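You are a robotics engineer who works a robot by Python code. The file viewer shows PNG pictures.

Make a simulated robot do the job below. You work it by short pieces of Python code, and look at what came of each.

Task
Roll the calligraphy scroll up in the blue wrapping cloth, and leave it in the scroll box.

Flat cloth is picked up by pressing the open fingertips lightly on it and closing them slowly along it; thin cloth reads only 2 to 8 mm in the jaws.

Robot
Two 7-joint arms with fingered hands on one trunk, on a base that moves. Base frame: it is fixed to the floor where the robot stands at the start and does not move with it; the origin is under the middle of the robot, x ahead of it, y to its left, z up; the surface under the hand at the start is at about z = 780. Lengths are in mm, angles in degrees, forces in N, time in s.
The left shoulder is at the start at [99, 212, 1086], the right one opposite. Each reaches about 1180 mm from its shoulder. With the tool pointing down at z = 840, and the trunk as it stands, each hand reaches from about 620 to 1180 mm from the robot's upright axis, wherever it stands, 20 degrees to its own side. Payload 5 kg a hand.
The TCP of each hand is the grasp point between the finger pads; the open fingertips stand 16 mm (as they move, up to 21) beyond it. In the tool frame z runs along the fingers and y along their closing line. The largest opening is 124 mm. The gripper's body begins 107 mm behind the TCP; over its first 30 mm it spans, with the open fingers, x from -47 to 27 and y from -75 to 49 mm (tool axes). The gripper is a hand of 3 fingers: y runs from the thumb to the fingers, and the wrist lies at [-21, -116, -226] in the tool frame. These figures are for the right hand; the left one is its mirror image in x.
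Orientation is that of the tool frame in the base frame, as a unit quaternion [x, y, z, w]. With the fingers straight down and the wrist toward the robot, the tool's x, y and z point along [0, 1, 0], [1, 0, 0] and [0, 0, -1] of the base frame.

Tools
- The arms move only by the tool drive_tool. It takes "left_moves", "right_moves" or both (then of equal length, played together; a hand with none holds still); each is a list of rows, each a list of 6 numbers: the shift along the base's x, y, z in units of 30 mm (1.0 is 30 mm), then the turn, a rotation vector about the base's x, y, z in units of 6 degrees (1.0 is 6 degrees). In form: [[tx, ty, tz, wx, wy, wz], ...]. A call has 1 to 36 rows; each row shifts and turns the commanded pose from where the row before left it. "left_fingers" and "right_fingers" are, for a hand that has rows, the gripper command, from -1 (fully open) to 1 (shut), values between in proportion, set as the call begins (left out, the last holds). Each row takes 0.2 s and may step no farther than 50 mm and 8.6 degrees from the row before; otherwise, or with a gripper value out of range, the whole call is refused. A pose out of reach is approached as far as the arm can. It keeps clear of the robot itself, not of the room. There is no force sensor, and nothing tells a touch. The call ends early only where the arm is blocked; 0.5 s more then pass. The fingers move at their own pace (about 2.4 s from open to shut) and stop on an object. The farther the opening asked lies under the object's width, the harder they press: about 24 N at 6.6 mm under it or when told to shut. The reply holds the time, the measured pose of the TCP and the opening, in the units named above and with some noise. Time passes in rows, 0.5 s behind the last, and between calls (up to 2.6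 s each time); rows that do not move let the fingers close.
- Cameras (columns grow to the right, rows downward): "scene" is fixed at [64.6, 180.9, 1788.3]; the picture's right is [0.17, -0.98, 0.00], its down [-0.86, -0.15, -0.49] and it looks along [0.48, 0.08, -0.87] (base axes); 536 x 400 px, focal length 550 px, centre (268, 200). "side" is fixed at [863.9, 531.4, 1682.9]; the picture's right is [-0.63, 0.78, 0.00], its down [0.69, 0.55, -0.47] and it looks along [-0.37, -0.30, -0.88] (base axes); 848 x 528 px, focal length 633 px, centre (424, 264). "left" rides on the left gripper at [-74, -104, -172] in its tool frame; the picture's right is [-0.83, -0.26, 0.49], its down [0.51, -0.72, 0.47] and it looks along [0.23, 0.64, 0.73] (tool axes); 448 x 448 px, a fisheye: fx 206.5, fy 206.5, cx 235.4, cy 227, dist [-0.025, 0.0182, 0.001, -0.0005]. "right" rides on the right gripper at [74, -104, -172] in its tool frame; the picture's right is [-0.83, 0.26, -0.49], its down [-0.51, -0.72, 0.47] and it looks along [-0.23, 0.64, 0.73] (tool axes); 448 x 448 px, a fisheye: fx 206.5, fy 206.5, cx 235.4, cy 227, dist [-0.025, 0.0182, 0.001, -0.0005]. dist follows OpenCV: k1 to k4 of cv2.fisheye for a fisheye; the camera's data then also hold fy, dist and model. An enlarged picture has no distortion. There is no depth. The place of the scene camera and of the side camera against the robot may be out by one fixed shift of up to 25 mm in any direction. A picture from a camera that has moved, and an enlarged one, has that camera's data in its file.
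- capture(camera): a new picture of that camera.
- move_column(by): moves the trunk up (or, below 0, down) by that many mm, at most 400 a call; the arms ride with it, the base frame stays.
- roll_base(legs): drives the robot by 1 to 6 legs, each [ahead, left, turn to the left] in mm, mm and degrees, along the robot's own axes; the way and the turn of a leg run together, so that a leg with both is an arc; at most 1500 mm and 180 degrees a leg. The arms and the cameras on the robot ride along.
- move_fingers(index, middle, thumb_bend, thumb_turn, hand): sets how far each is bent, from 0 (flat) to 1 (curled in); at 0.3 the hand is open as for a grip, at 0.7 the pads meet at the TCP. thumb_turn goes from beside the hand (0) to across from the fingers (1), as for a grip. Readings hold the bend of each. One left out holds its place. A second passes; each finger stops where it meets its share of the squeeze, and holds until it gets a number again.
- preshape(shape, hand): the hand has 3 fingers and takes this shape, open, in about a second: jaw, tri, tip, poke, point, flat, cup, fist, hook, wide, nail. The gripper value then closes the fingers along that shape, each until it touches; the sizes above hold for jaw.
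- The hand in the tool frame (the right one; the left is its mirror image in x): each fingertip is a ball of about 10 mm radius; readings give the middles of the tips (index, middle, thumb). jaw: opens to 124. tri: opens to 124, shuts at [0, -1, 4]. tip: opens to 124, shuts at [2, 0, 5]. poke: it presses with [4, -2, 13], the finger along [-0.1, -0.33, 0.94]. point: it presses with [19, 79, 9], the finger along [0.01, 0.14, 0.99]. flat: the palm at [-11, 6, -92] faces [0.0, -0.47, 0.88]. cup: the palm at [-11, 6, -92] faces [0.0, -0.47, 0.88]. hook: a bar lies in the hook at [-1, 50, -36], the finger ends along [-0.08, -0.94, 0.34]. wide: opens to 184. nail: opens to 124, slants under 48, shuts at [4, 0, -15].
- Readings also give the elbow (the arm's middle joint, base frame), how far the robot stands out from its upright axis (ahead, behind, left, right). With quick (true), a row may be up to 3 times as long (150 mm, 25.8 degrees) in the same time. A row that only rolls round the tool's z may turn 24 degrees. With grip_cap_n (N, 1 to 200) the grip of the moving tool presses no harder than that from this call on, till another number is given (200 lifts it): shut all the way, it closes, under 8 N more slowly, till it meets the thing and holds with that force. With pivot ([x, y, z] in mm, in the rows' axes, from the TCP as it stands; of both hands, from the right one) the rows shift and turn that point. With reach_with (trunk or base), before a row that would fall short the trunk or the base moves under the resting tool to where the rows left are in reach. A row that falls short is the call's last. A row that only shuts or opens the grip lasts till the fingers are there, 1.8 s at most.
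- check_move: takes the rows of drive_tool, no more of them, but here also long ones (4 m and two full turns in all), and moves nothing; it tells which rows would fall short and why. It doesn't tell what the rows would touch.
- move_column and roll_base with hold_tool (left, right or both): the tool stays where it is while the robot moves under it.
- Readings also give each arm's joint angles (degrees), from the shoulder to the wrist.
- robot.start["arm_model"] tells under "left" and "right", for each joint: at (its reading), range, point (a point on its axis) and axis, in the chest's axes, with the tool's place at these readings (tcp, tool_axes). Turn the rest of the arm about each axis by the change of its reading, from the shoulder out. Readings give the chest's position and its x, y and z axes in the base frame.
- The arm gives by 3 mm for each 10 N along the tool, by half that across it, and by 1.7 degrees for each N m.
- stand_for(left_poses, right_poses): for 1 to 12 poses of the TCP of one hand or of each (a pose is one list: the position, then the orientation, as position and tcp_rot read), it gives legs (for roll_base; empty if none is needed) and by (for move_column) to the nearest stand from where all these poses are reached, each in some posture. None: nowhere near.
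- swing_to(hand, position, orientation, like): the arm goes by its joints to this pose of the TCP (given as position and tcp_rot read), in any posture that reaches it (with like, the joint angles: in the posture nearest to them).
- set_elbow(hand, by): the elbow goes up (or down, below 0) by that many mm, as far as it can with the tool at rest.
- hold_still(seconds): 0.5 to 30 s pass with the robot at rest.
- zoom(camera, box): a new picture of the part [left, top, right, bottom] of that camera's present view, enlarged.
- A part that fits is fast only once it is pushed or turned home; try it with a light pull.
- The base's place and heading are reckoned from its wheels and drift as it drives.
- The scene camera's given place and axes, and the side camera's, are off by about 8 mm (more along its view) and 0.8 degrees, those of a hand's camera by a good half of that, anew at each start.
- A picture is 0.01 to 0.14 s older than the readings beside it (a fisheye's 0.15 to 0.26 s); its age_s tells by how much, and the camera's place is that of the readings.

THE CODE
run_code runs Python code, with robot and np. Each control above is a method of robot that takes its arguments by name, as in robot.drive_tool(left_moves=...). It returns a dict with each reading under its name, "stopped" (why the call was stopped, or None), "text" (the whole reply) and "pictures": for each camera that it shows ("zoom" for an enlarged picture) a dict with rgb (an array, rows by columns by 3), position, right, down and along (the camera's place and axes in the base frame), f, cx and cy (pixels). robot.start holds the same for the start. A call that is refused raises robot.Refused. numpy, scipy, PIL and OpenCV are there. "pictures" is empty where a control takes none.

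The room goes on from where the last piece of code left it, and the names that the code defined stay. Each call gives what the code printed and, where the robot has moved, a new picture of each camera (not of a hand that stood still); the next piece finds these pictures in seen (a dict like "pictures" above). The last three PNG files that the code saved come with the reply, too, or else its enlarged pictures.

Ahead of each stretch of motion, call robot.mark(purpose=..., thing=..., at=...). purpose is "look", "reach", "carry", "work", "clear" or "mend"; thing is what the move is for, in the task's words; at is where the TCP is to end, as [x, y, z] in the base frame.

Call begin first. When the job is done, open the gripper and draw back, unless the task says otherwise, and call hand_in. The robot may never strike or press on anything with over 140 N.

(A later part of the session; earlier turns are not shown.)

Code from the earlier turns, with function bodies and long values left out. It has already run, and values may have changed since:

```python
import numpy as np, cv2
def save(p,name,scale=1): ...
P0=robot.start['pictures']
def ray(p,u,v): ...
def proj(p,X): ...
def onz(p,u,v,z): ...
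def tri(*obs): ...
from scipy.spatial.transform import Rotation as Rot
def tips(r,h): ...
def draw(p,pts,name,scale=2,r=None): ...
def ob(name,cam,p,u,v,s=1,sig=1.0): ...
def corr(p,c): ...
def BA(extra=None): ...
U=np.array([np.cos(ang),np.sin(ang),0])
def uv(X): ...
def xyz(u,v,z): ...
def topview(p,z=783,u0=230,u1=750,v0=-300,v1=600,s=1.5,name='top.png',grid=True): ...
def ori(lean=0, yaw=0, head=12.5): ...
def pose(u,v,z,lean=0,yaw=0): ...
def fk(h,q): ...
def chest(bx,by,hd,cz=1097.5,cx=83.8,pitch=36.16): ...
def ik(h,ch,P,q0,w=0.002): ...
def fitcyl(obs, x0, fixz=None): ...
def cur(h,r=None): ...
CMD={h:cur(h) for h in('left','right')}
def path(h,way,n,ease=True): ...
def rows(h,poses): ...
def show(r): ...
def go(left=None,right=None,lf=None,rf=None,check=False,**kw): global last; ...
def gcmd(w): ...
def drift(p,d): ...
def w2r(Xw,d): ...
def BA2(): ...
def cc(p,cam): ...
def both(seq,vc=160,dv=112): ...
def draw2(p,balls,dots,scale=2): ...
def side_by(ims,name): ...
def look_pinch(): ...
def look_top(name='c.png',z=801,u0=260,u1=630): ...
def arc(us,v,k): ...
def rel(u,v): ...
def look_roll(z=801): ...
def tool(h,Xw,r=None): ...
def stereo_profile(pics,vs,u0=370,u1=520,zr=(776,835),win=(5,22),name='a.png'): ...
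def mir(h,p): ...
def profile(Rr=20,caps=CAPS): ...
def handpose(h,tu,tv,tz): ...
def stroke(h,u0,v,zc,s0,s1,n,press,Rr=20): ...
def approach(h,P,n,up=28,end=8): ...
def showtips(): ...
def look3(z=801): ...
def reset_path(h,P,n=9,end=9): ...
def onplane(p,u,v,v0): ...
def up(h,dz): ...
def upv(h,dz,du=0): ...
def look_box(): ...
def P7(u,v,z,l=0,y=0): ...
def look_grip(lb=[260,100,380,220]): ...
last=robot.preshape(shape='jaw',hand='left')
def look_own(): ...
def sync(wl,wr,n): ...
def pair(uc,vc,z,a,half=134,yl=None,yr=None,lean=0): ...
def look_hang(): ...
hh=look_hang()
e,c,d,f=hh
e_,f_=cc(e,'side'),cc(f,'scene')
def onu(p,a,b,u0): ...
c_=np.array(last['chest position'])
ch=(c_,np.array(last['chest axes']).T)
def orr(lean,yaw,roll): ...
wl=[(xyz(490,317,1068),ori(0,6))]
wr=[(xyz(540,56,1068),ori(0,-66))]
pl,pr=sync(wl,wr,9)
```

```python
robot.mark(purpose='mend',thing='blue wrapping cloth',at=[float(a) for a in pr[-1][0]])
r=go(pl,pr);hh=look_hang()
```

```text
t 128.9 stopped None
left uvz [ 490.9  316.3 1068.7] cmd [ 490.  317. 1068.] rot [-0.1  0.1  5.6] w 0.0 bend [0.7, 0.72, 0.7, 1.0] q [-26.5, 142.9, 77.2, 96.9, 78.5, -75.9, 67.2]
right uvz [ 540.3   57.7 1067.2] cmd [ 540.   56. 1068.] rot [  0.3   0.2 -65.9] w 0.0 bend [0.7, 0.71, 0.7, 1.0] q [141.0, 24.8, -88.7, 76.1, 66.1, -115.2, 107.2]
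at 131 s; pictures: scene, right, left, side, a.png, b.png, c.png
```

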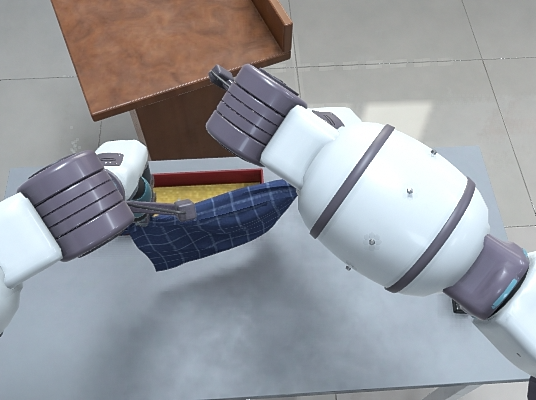

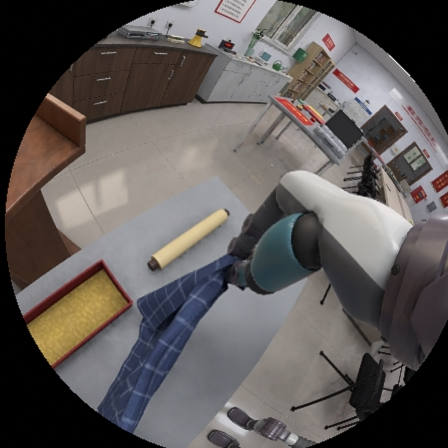

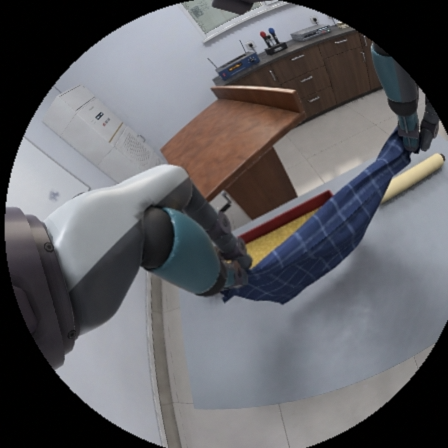

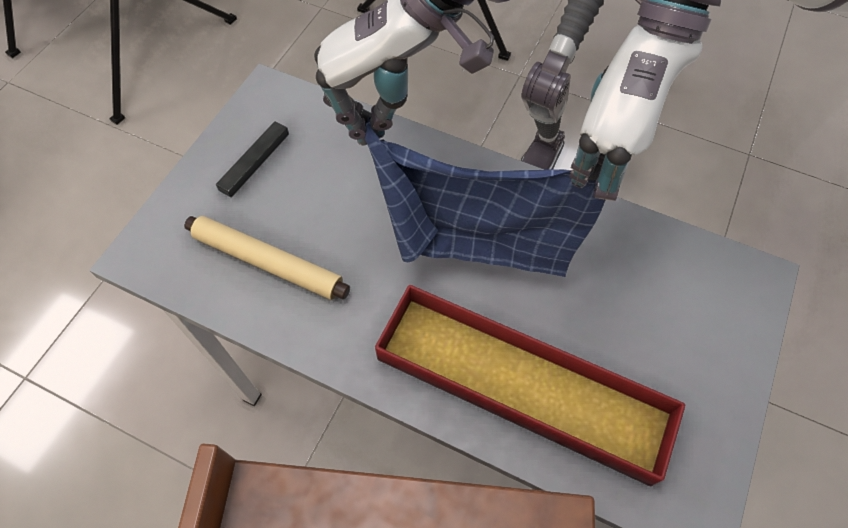

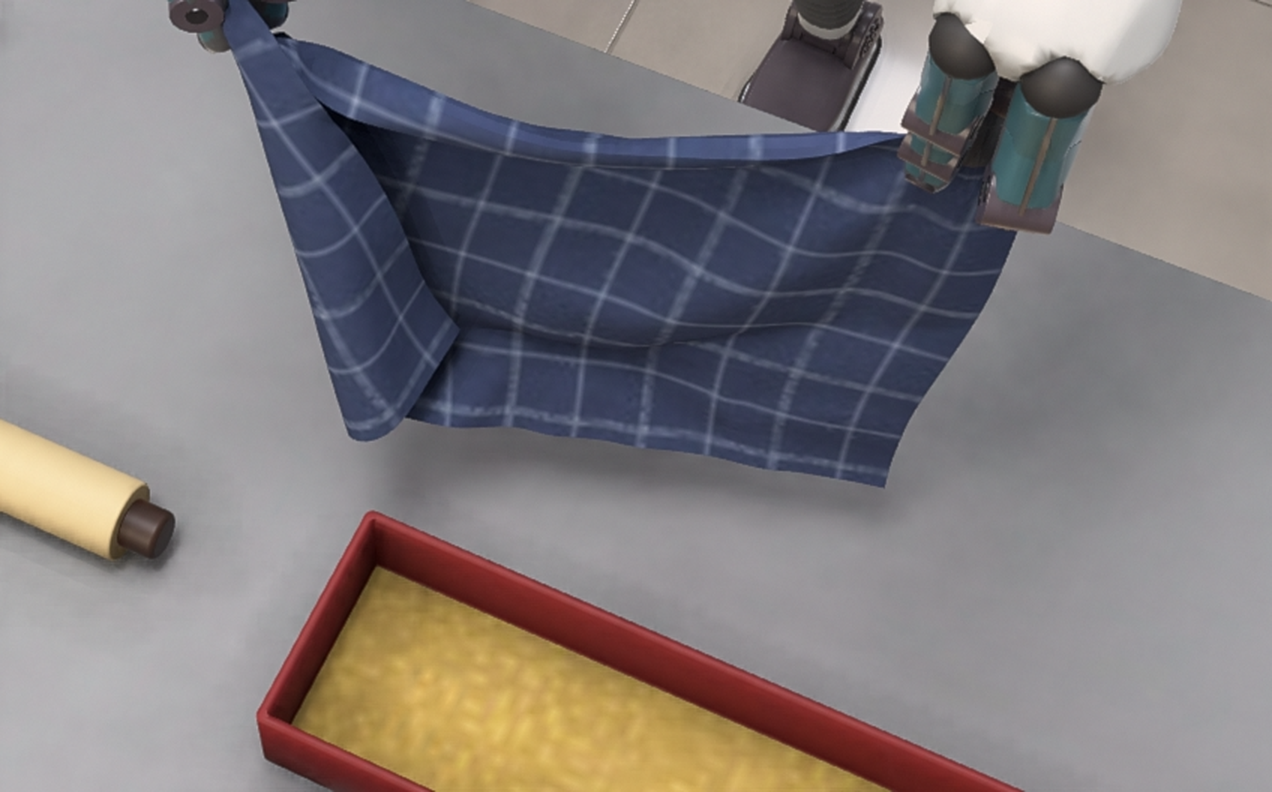

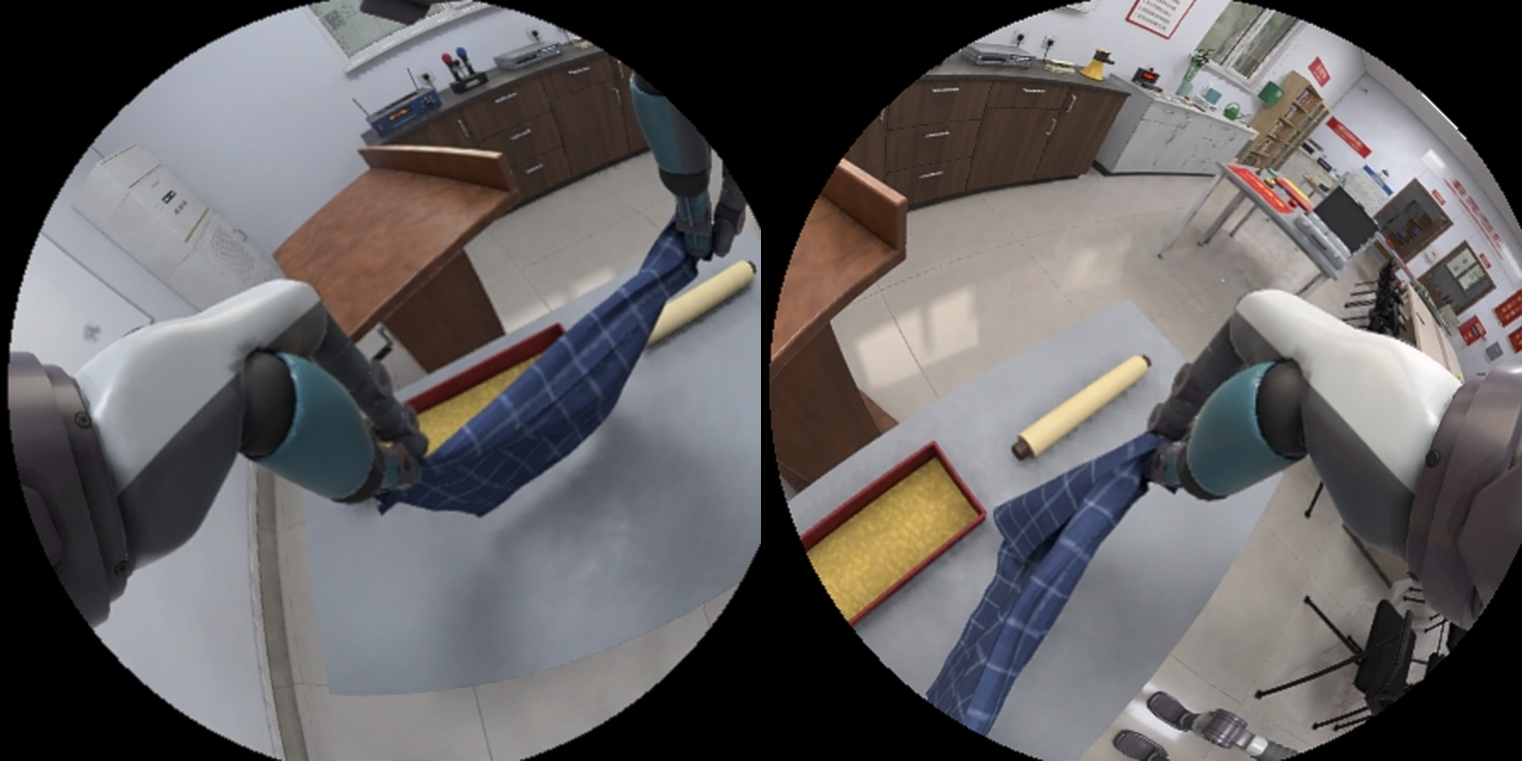

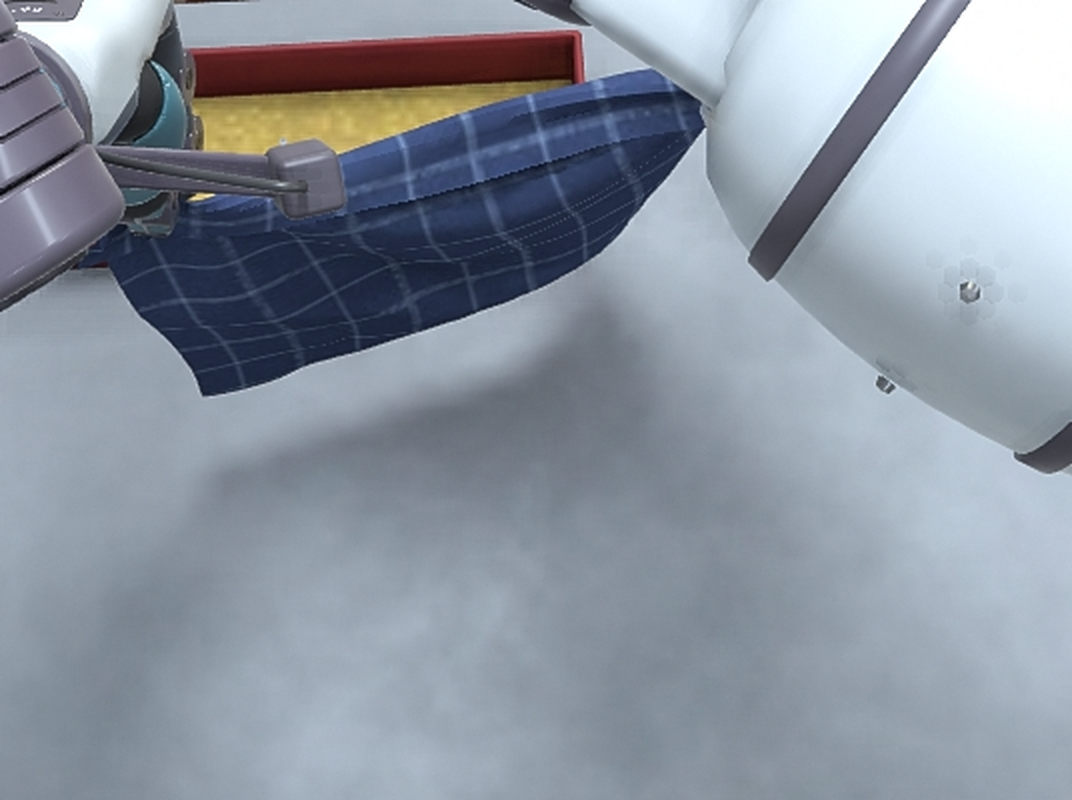

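```python
CMD['right']=cur('right');CMD['left']=cur('left')
wl=[(xyz(492,297,1175),ori(0,6))];wr=[(xyz(538,68,1040),ori(0,-66))]
pl,pr=sync(wl,wr,5)
t=robot.check_move(left_moves=rows('left',pl),right_moves=rows('right',pr))['text'];print(t)
if 'every row' in t:
    robot.mark(purpose='mend',thing='blue wrapping cloth',at=[float(a) for a in pl[-1][0]])
    r=go(pl,pr);hh=look_hang()
```

```text
left hand would fall short: row 5 (row 5: joint 2 at its end (1 is at the shoulder); short by 4.0 mm and 0.0 degrees; another posture of the arm reaches the last pose; with reach_with the robot looks for a place from which the rows are in reach)
left fingertips at the last pose, as now bent (base frame): [[422.0, 390.0, 1169.0], [412.0, 412.0, 1170.0], [406.0, 395.0, 1170.0]]
right fingertips at the last pose, as now bent (base frame): [[521.0, 183.0, 1035.0], [500.0, 170.0, 1035.0], [506.0, 187.0, 1036.0]]
at 133 s; pictures: scene, side
```

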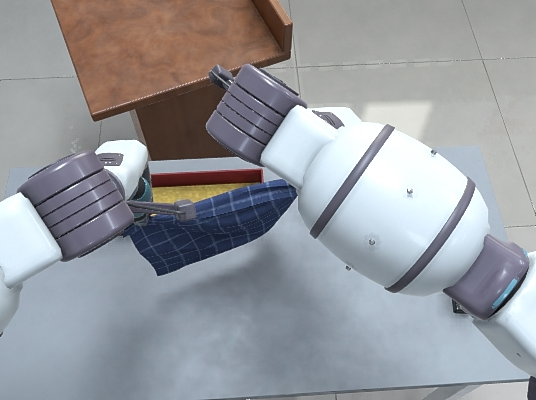

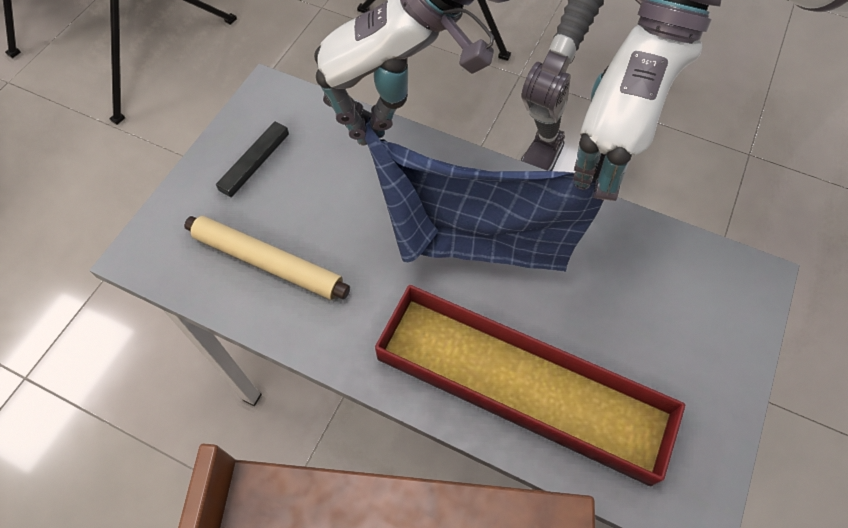

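```python
wl=[(xyz(492,317,1172),ori(0,6))];wr=[(xyz(536,86,1040),ori(0,-64))]
pl,pr=sync(wl,wr,5)
t=robot.check_move(left_moves=rows('left',pl),right_moves=rows('right',pr))['text'];print(t)
if 'every row' in t:
    robot.mark(purpose='mend',thing='blue wrapping cloth',at=[float(a) for a in pl[-1][0]])
    r=go(pl,pr);hh=look_hang()
```

```text
every row is in reach
left fingertips at the last pose, as now bent (base frame): [[418.0, 411.0, 1166.0], [407.0, 432.0, 1167.0], [401.0, 415.0, 1167.0]]
right fingertips at the last pose, as now bent (base frame): [[516.0, 200.0, 1035.0], [495.0, 186.0, 1035.0], [500.0, 203.0, 1036.0]]
t 137.6 stopped None
left uvz [ 492.   317.2 1170. ] cmd [ 492.  317. 1172.] rot [-0.1  0.2  6.2] w 0.0 bend [0.7, 0.72, 0.7, 1.0] q [-21.0, 145.5, 80.6, 89.6, 84.8, -81.4, 61.0]
right uvz [ 535.2   84.8 1039.7] cmd [ 536.   86. 1040.] rot [ -0.2   0.2 -64.2] w 0.0 bend [0.7, 0.71, 0.7, 1.0] q [145.6, 23.1, -98.6, 78.0, 73.6, -109.0, 111.4]
at 140 s; pictures: scene, right, left, side, a.png, b.png, c.png
```

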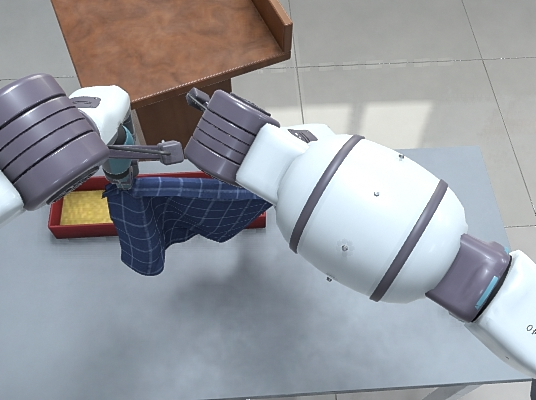

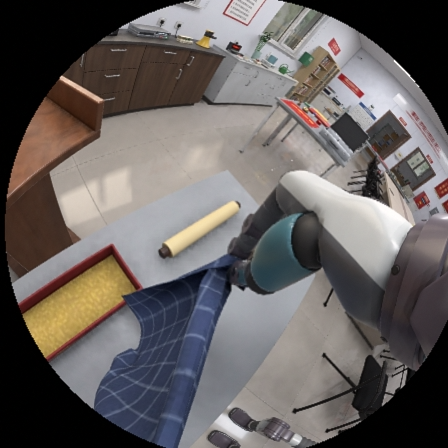

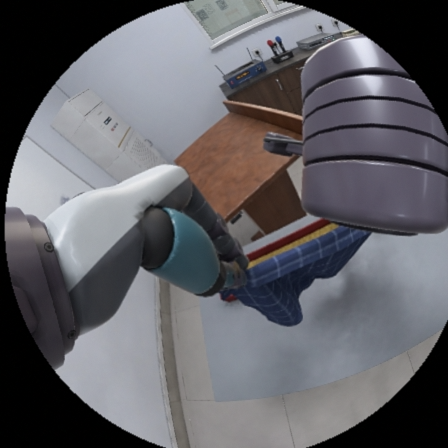

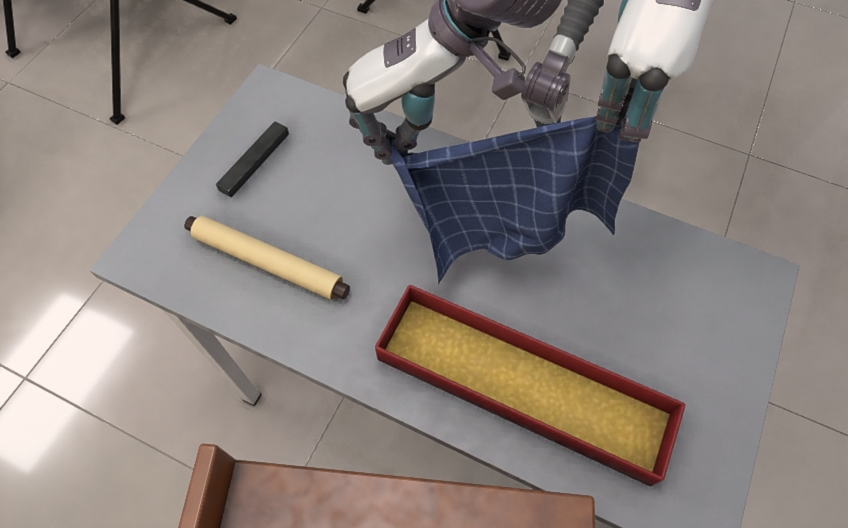

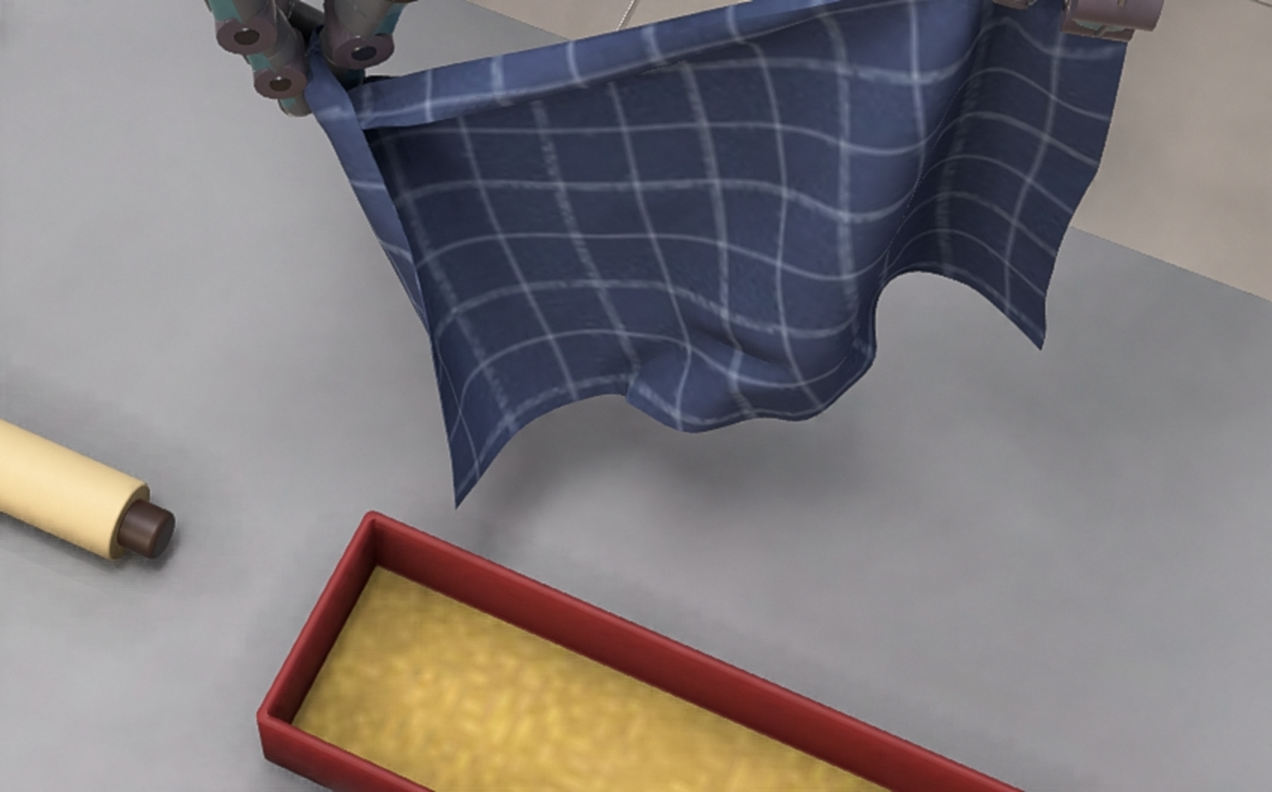

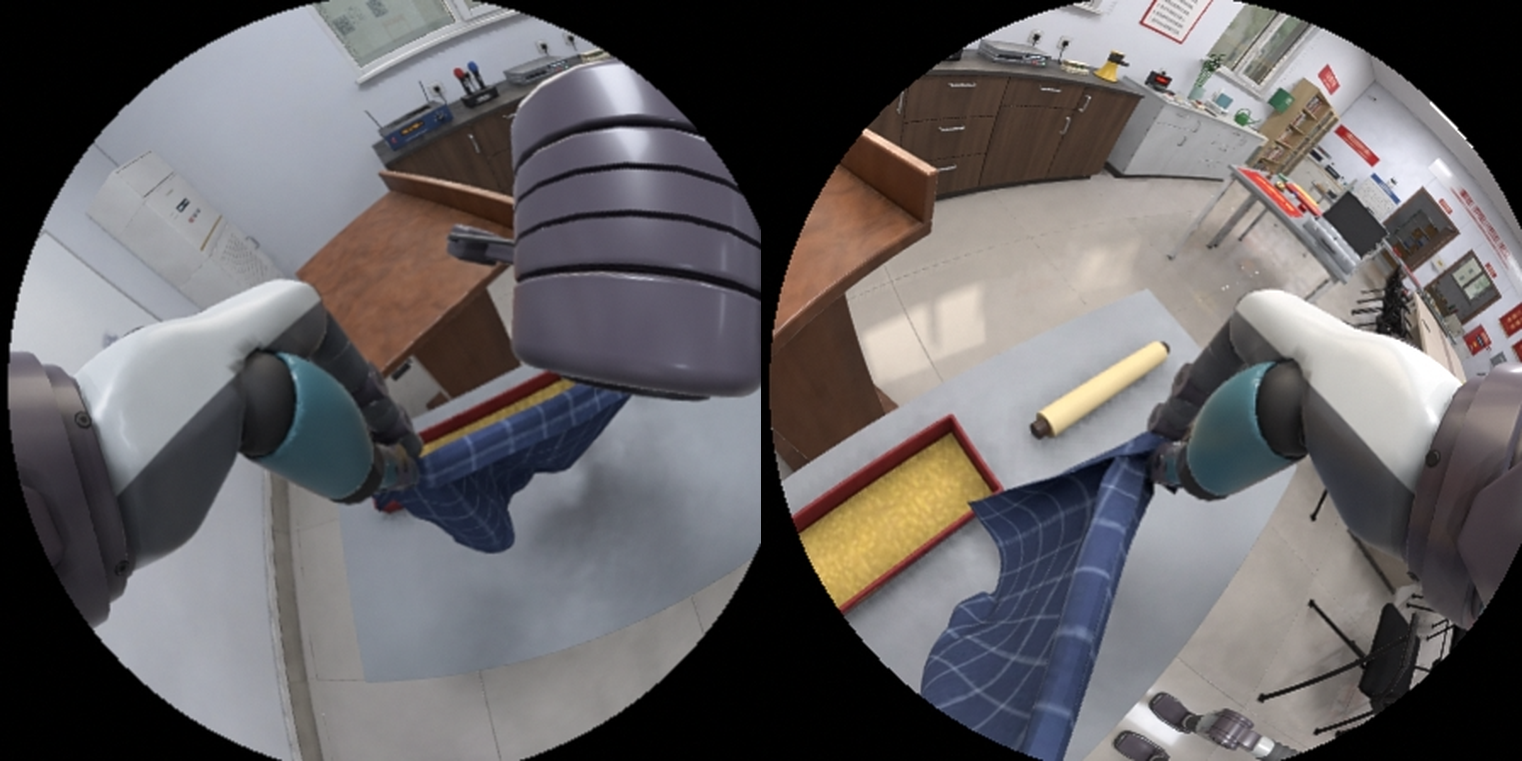

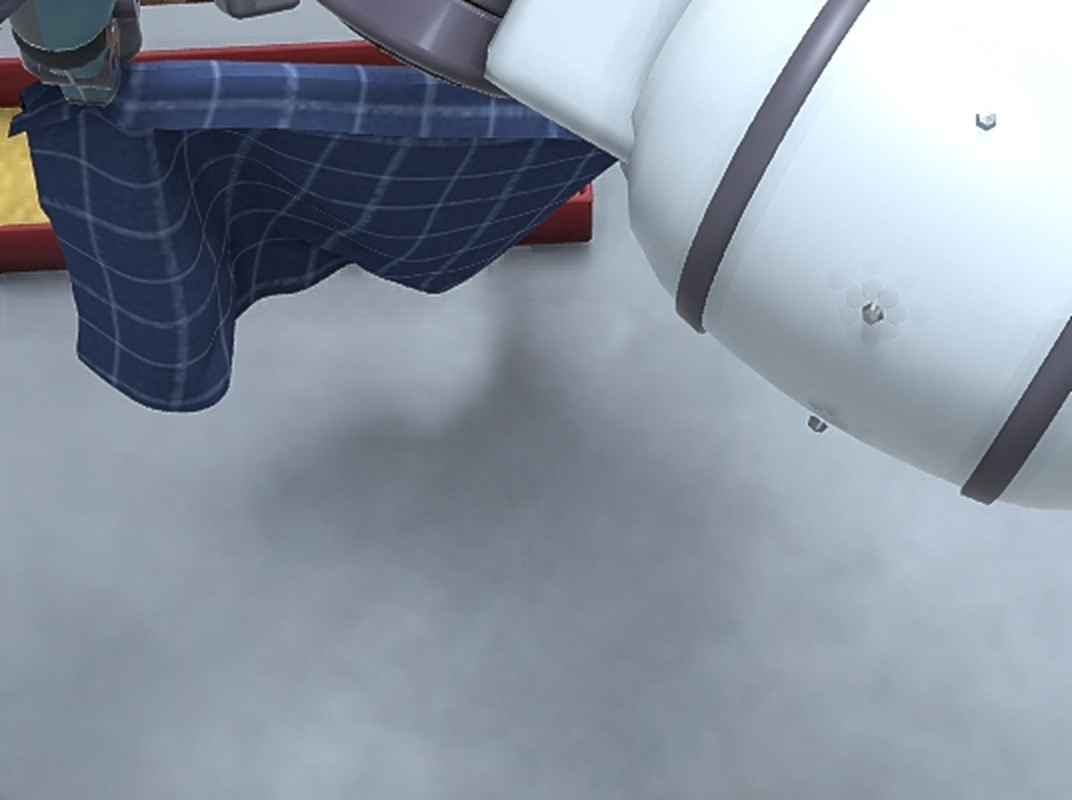

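```python
CMD['right']=cur('right');CMD['left']=cur('left')
wl=[(xyz(552,328,1062),ori(0,0))];wr=[(xyz(546,58,1040),ori(0,-64))]
pl,pr=sync(wl,wr,9)
t=robot.check_move(left_moves=rows('left',pl),right_moves=rows('right',pr))['text'];print(t)
if 'every row' in t:
    robot.mark(purpose='mend',thing='blue wrapping cloth',at=[float(a) for a in pl[-1][0]])
    r=go(pl,pr);hh=look_hang()
```

```text
every row is in reach
left fingertips at the last pose, as now bent (base frame): [[473.0, 434.0, 1058.0], [465.0, 455.0, 1059.0], [458.0, 439.0, 1059.0]]
right fingertips at the last pose, as now bent (base frame): [[532.0, 176.0, 1035.0], [511.0, 162.0, 1035.0], [517.0, 180.0, 1036.0]]
t 144.4 stopped None
left uvz [ 551.7  328.1 1061.8] cmd [ 552.  328. 1062.] rot [ 0.2 -0.3  0.2] w 0.0 bend [0.7, 0.72, 0.7, 1.0] q [-29.4, 145.0, 77.5, 87.1, 79.8, -70.1, 55.1]
right uvz [ 546.6   57.5 1039.8] cmd [ 546.   58. 1040.] rot [  0.4  -0.3 -64.1] w 0.0 bend [0.7, 0.71, 0.7, 1.0] q [147.5, 24.6, -102.5, 77.7, 74.9, -105.4, 110.1]
at 146 s; pictures: scene, right, left, side, a.png, b.png, c.png
```

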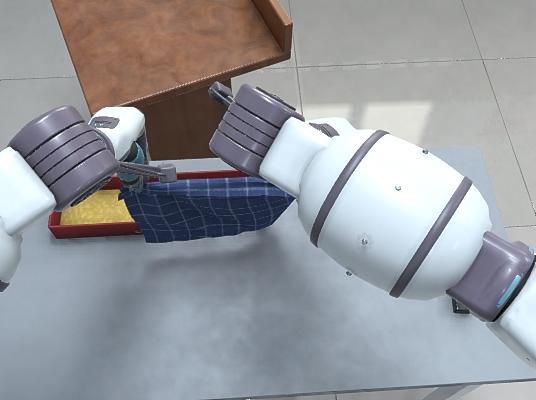

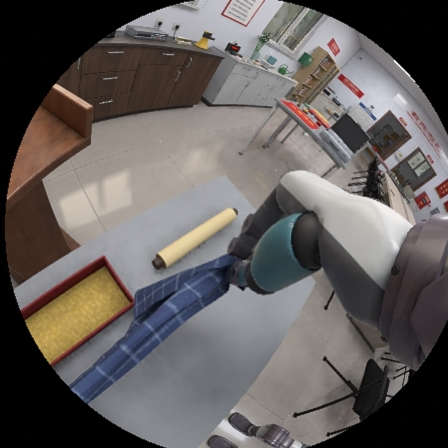

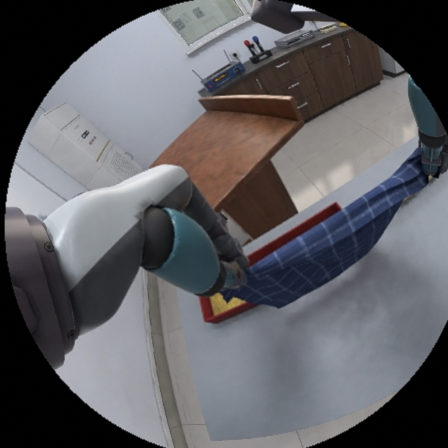

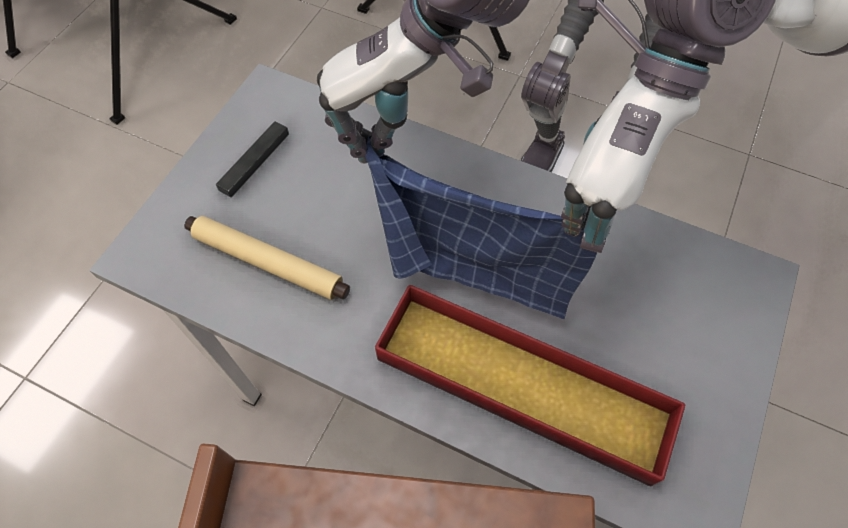

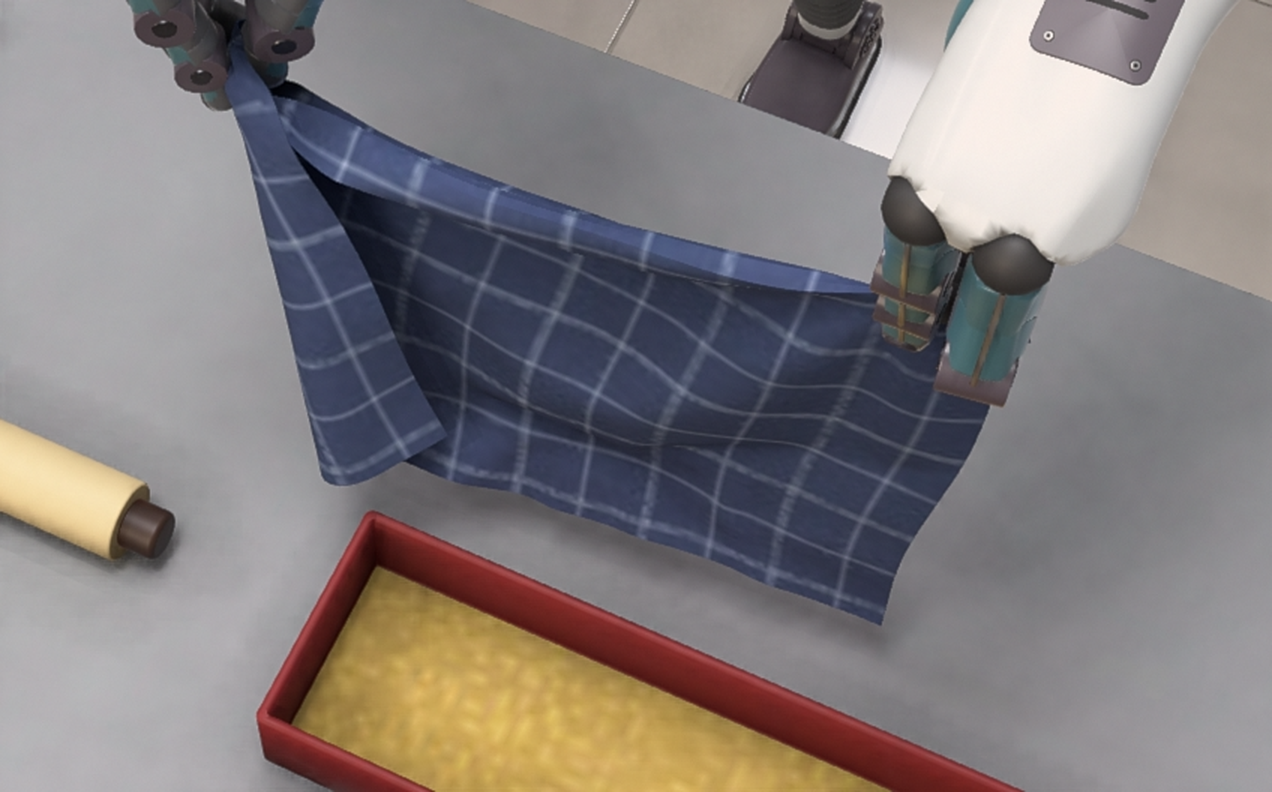

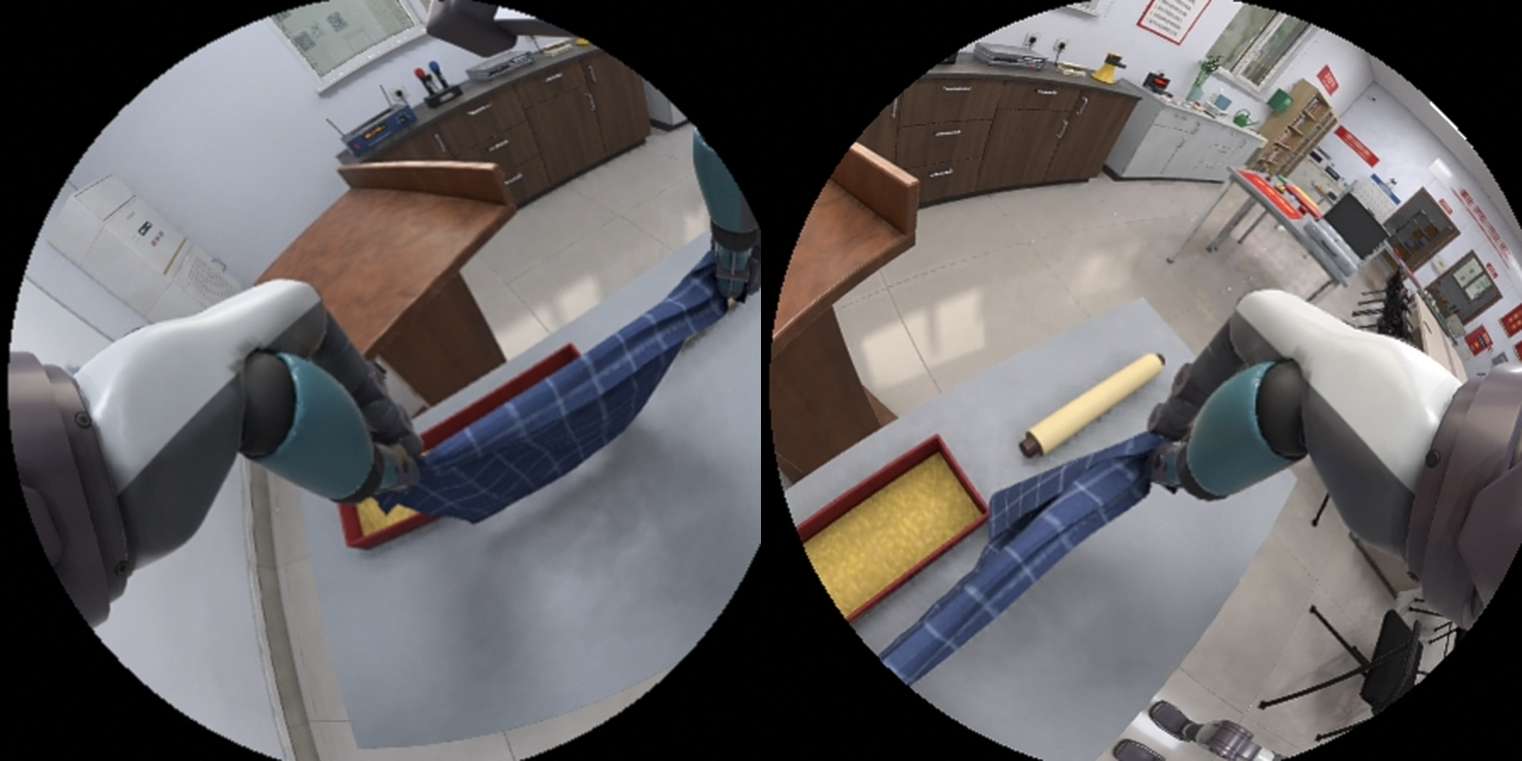

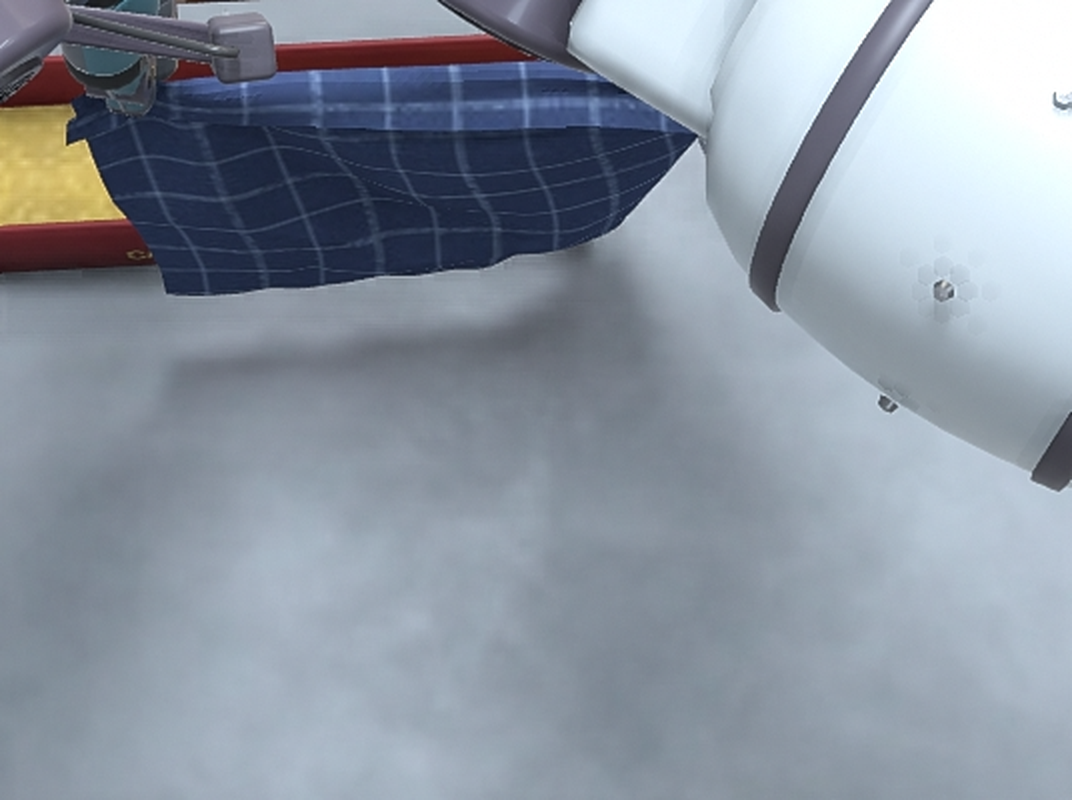

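```python
e,c,d,f=hh
c2=dict(cc(c,'right'));c2['position']=c2['position']+xyz(535.2-546.6,84.8-57.5,0)
Xw,er=tri((cc(e,'side'),457/1.5,507/1.5),(c2,(972-761)/1.7,503/1.7));print('FR corner when tilted',uv(Xw),er)
Xw,er=tri((cc(e,'side'),881/1.5,623/1.5),(cc(f,'scene'),166/2,294/2));print('FL now',uv(Xw),er)
Xw,er=tri((cc(P0['side'],'side'),594,498),(cc(P0['scene'],'scene'),93,114));print('lectern corner',uv(Xw),er)
Xw,er=tri((cc(P0['side'],'side'),215,447),(cc(P0['scene'],'scene'),289,24));print('lectern corner 2',uv(Xw),er)
CMD['right']=cur('right');CMD['left']=cur('left')
wl=[(xyz(515,320,1160),ori(0,4)),(xyz(540,398,1085),ori()),(xyz(556,470,1010),ori()),(xyz(440,468,895),ori()),(xyz(345,468,800),ori())]
wr=[(xyz(532,86,1028),ori(0,-64)),(xyz(528,142,1005),ori(0,-60)),(xyz(520,198,982),ori(0,-55)),(xyz(420,196,885),ori(0,-45)),(xyz(330,195,800),ori(0,-38))]
go(wl,wr,check=True)
```

```text
FR corner when tilted [604.7 176.8 872.3] [0.2, 0.2]
FL now [556.6 356.3 831.9] [0.7, 0.7]
lectern corner [788.4 454.6 922. ] [1.4, 1.4]
lectern corner 2 [929.4  75.5 996.6] [3.1, 3.1]
left_moves max step 163.3554406807438 4.000000000000007
right_moves max step 139.33054223679744 10.000000000000002
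every row is in reach
left fingertips at the last pose, as now bent (base frame): [[241.0, 525.0, 796.0], [233.0, 547.0, 797.0], [226.0, 531.0, 797.0]]
right fingertips at the last pose, as now bent (base frame): [[289.0, 268.0, 795.0], [276.0, 246.0, 795.0], [274.0, 264.0, 796.0]]
at 149 s; pictures: scene, side
```

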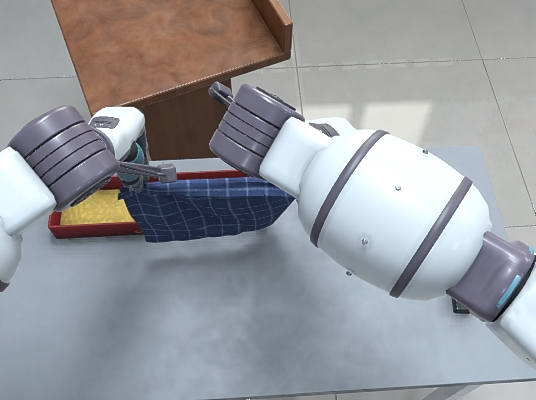

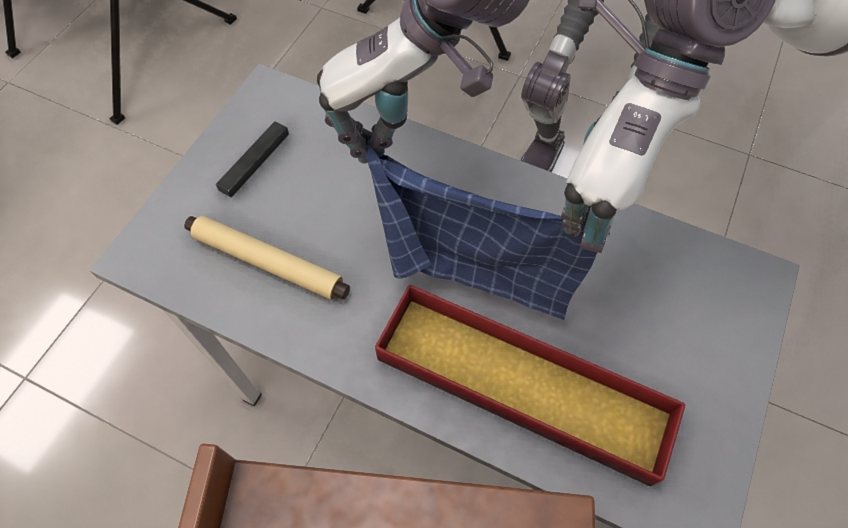

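```python
wl=[(xyz(490,324,1155),ori(0,5)),(xyz(478,324,1125),ori(0,5)),(xyz(478,324,1078),ori(0,5))]
wr=[(xyz(512,90,1025),ori(0,-64)),(xyz(503,91,993),ori(0,-64)),(xyz(503,91,946),ori(0,-64))]
pl,pr=sync(wl,wr,15)
t=robot.check_move(left_moves=rows('left',pl),right_moves=rows('right',pr))['text'];print(t)
if 'every row' in t:
    robot.mark(purpose='mend',thing='blue wrapping cloth',at=[float(a) for a in pr[-1][0]])
    r=go(pl,pr);hh=look_hang()
```

```text
every row is in reach
left fingertips at the last pose, as now bent (base frame): [[403.0, 414.0, 1075.0], [393.0, 435.0, 1076.0], [387.0, 418.0, 1076.0]]
right fingertips at the last pose, as now bent (base frame): [[482.0, 200.0, 941.0], [461.0, 186.0, 941.0], [467.0, 203.0, 942.0]]
t 155.7 stopped None
left uvz [ 478.6  323.5 1078.5] cmd [ 478.  324. 1078.] rot [-0.1  0.3  4.5] w 0.0 bend [0.7, 0.72, 0.7, 1.0] q [-25.5, 141.3, 77.9, 98.5, 79.5, -76.4, 65.9]
right uvz [502.6  91.6 946.2] cmd [503.  91. 946.] rot [ -0.1   0.3 -64.1] w 0.0 bend [0.7, 0.71, 0.7, 1.0] q [142.7, 25.4, -104.1, 87.6, 74.2, -104.4, 121.1]
at 157 s; pictures: scene, right, left, side, a.png, b.png, c.png
```

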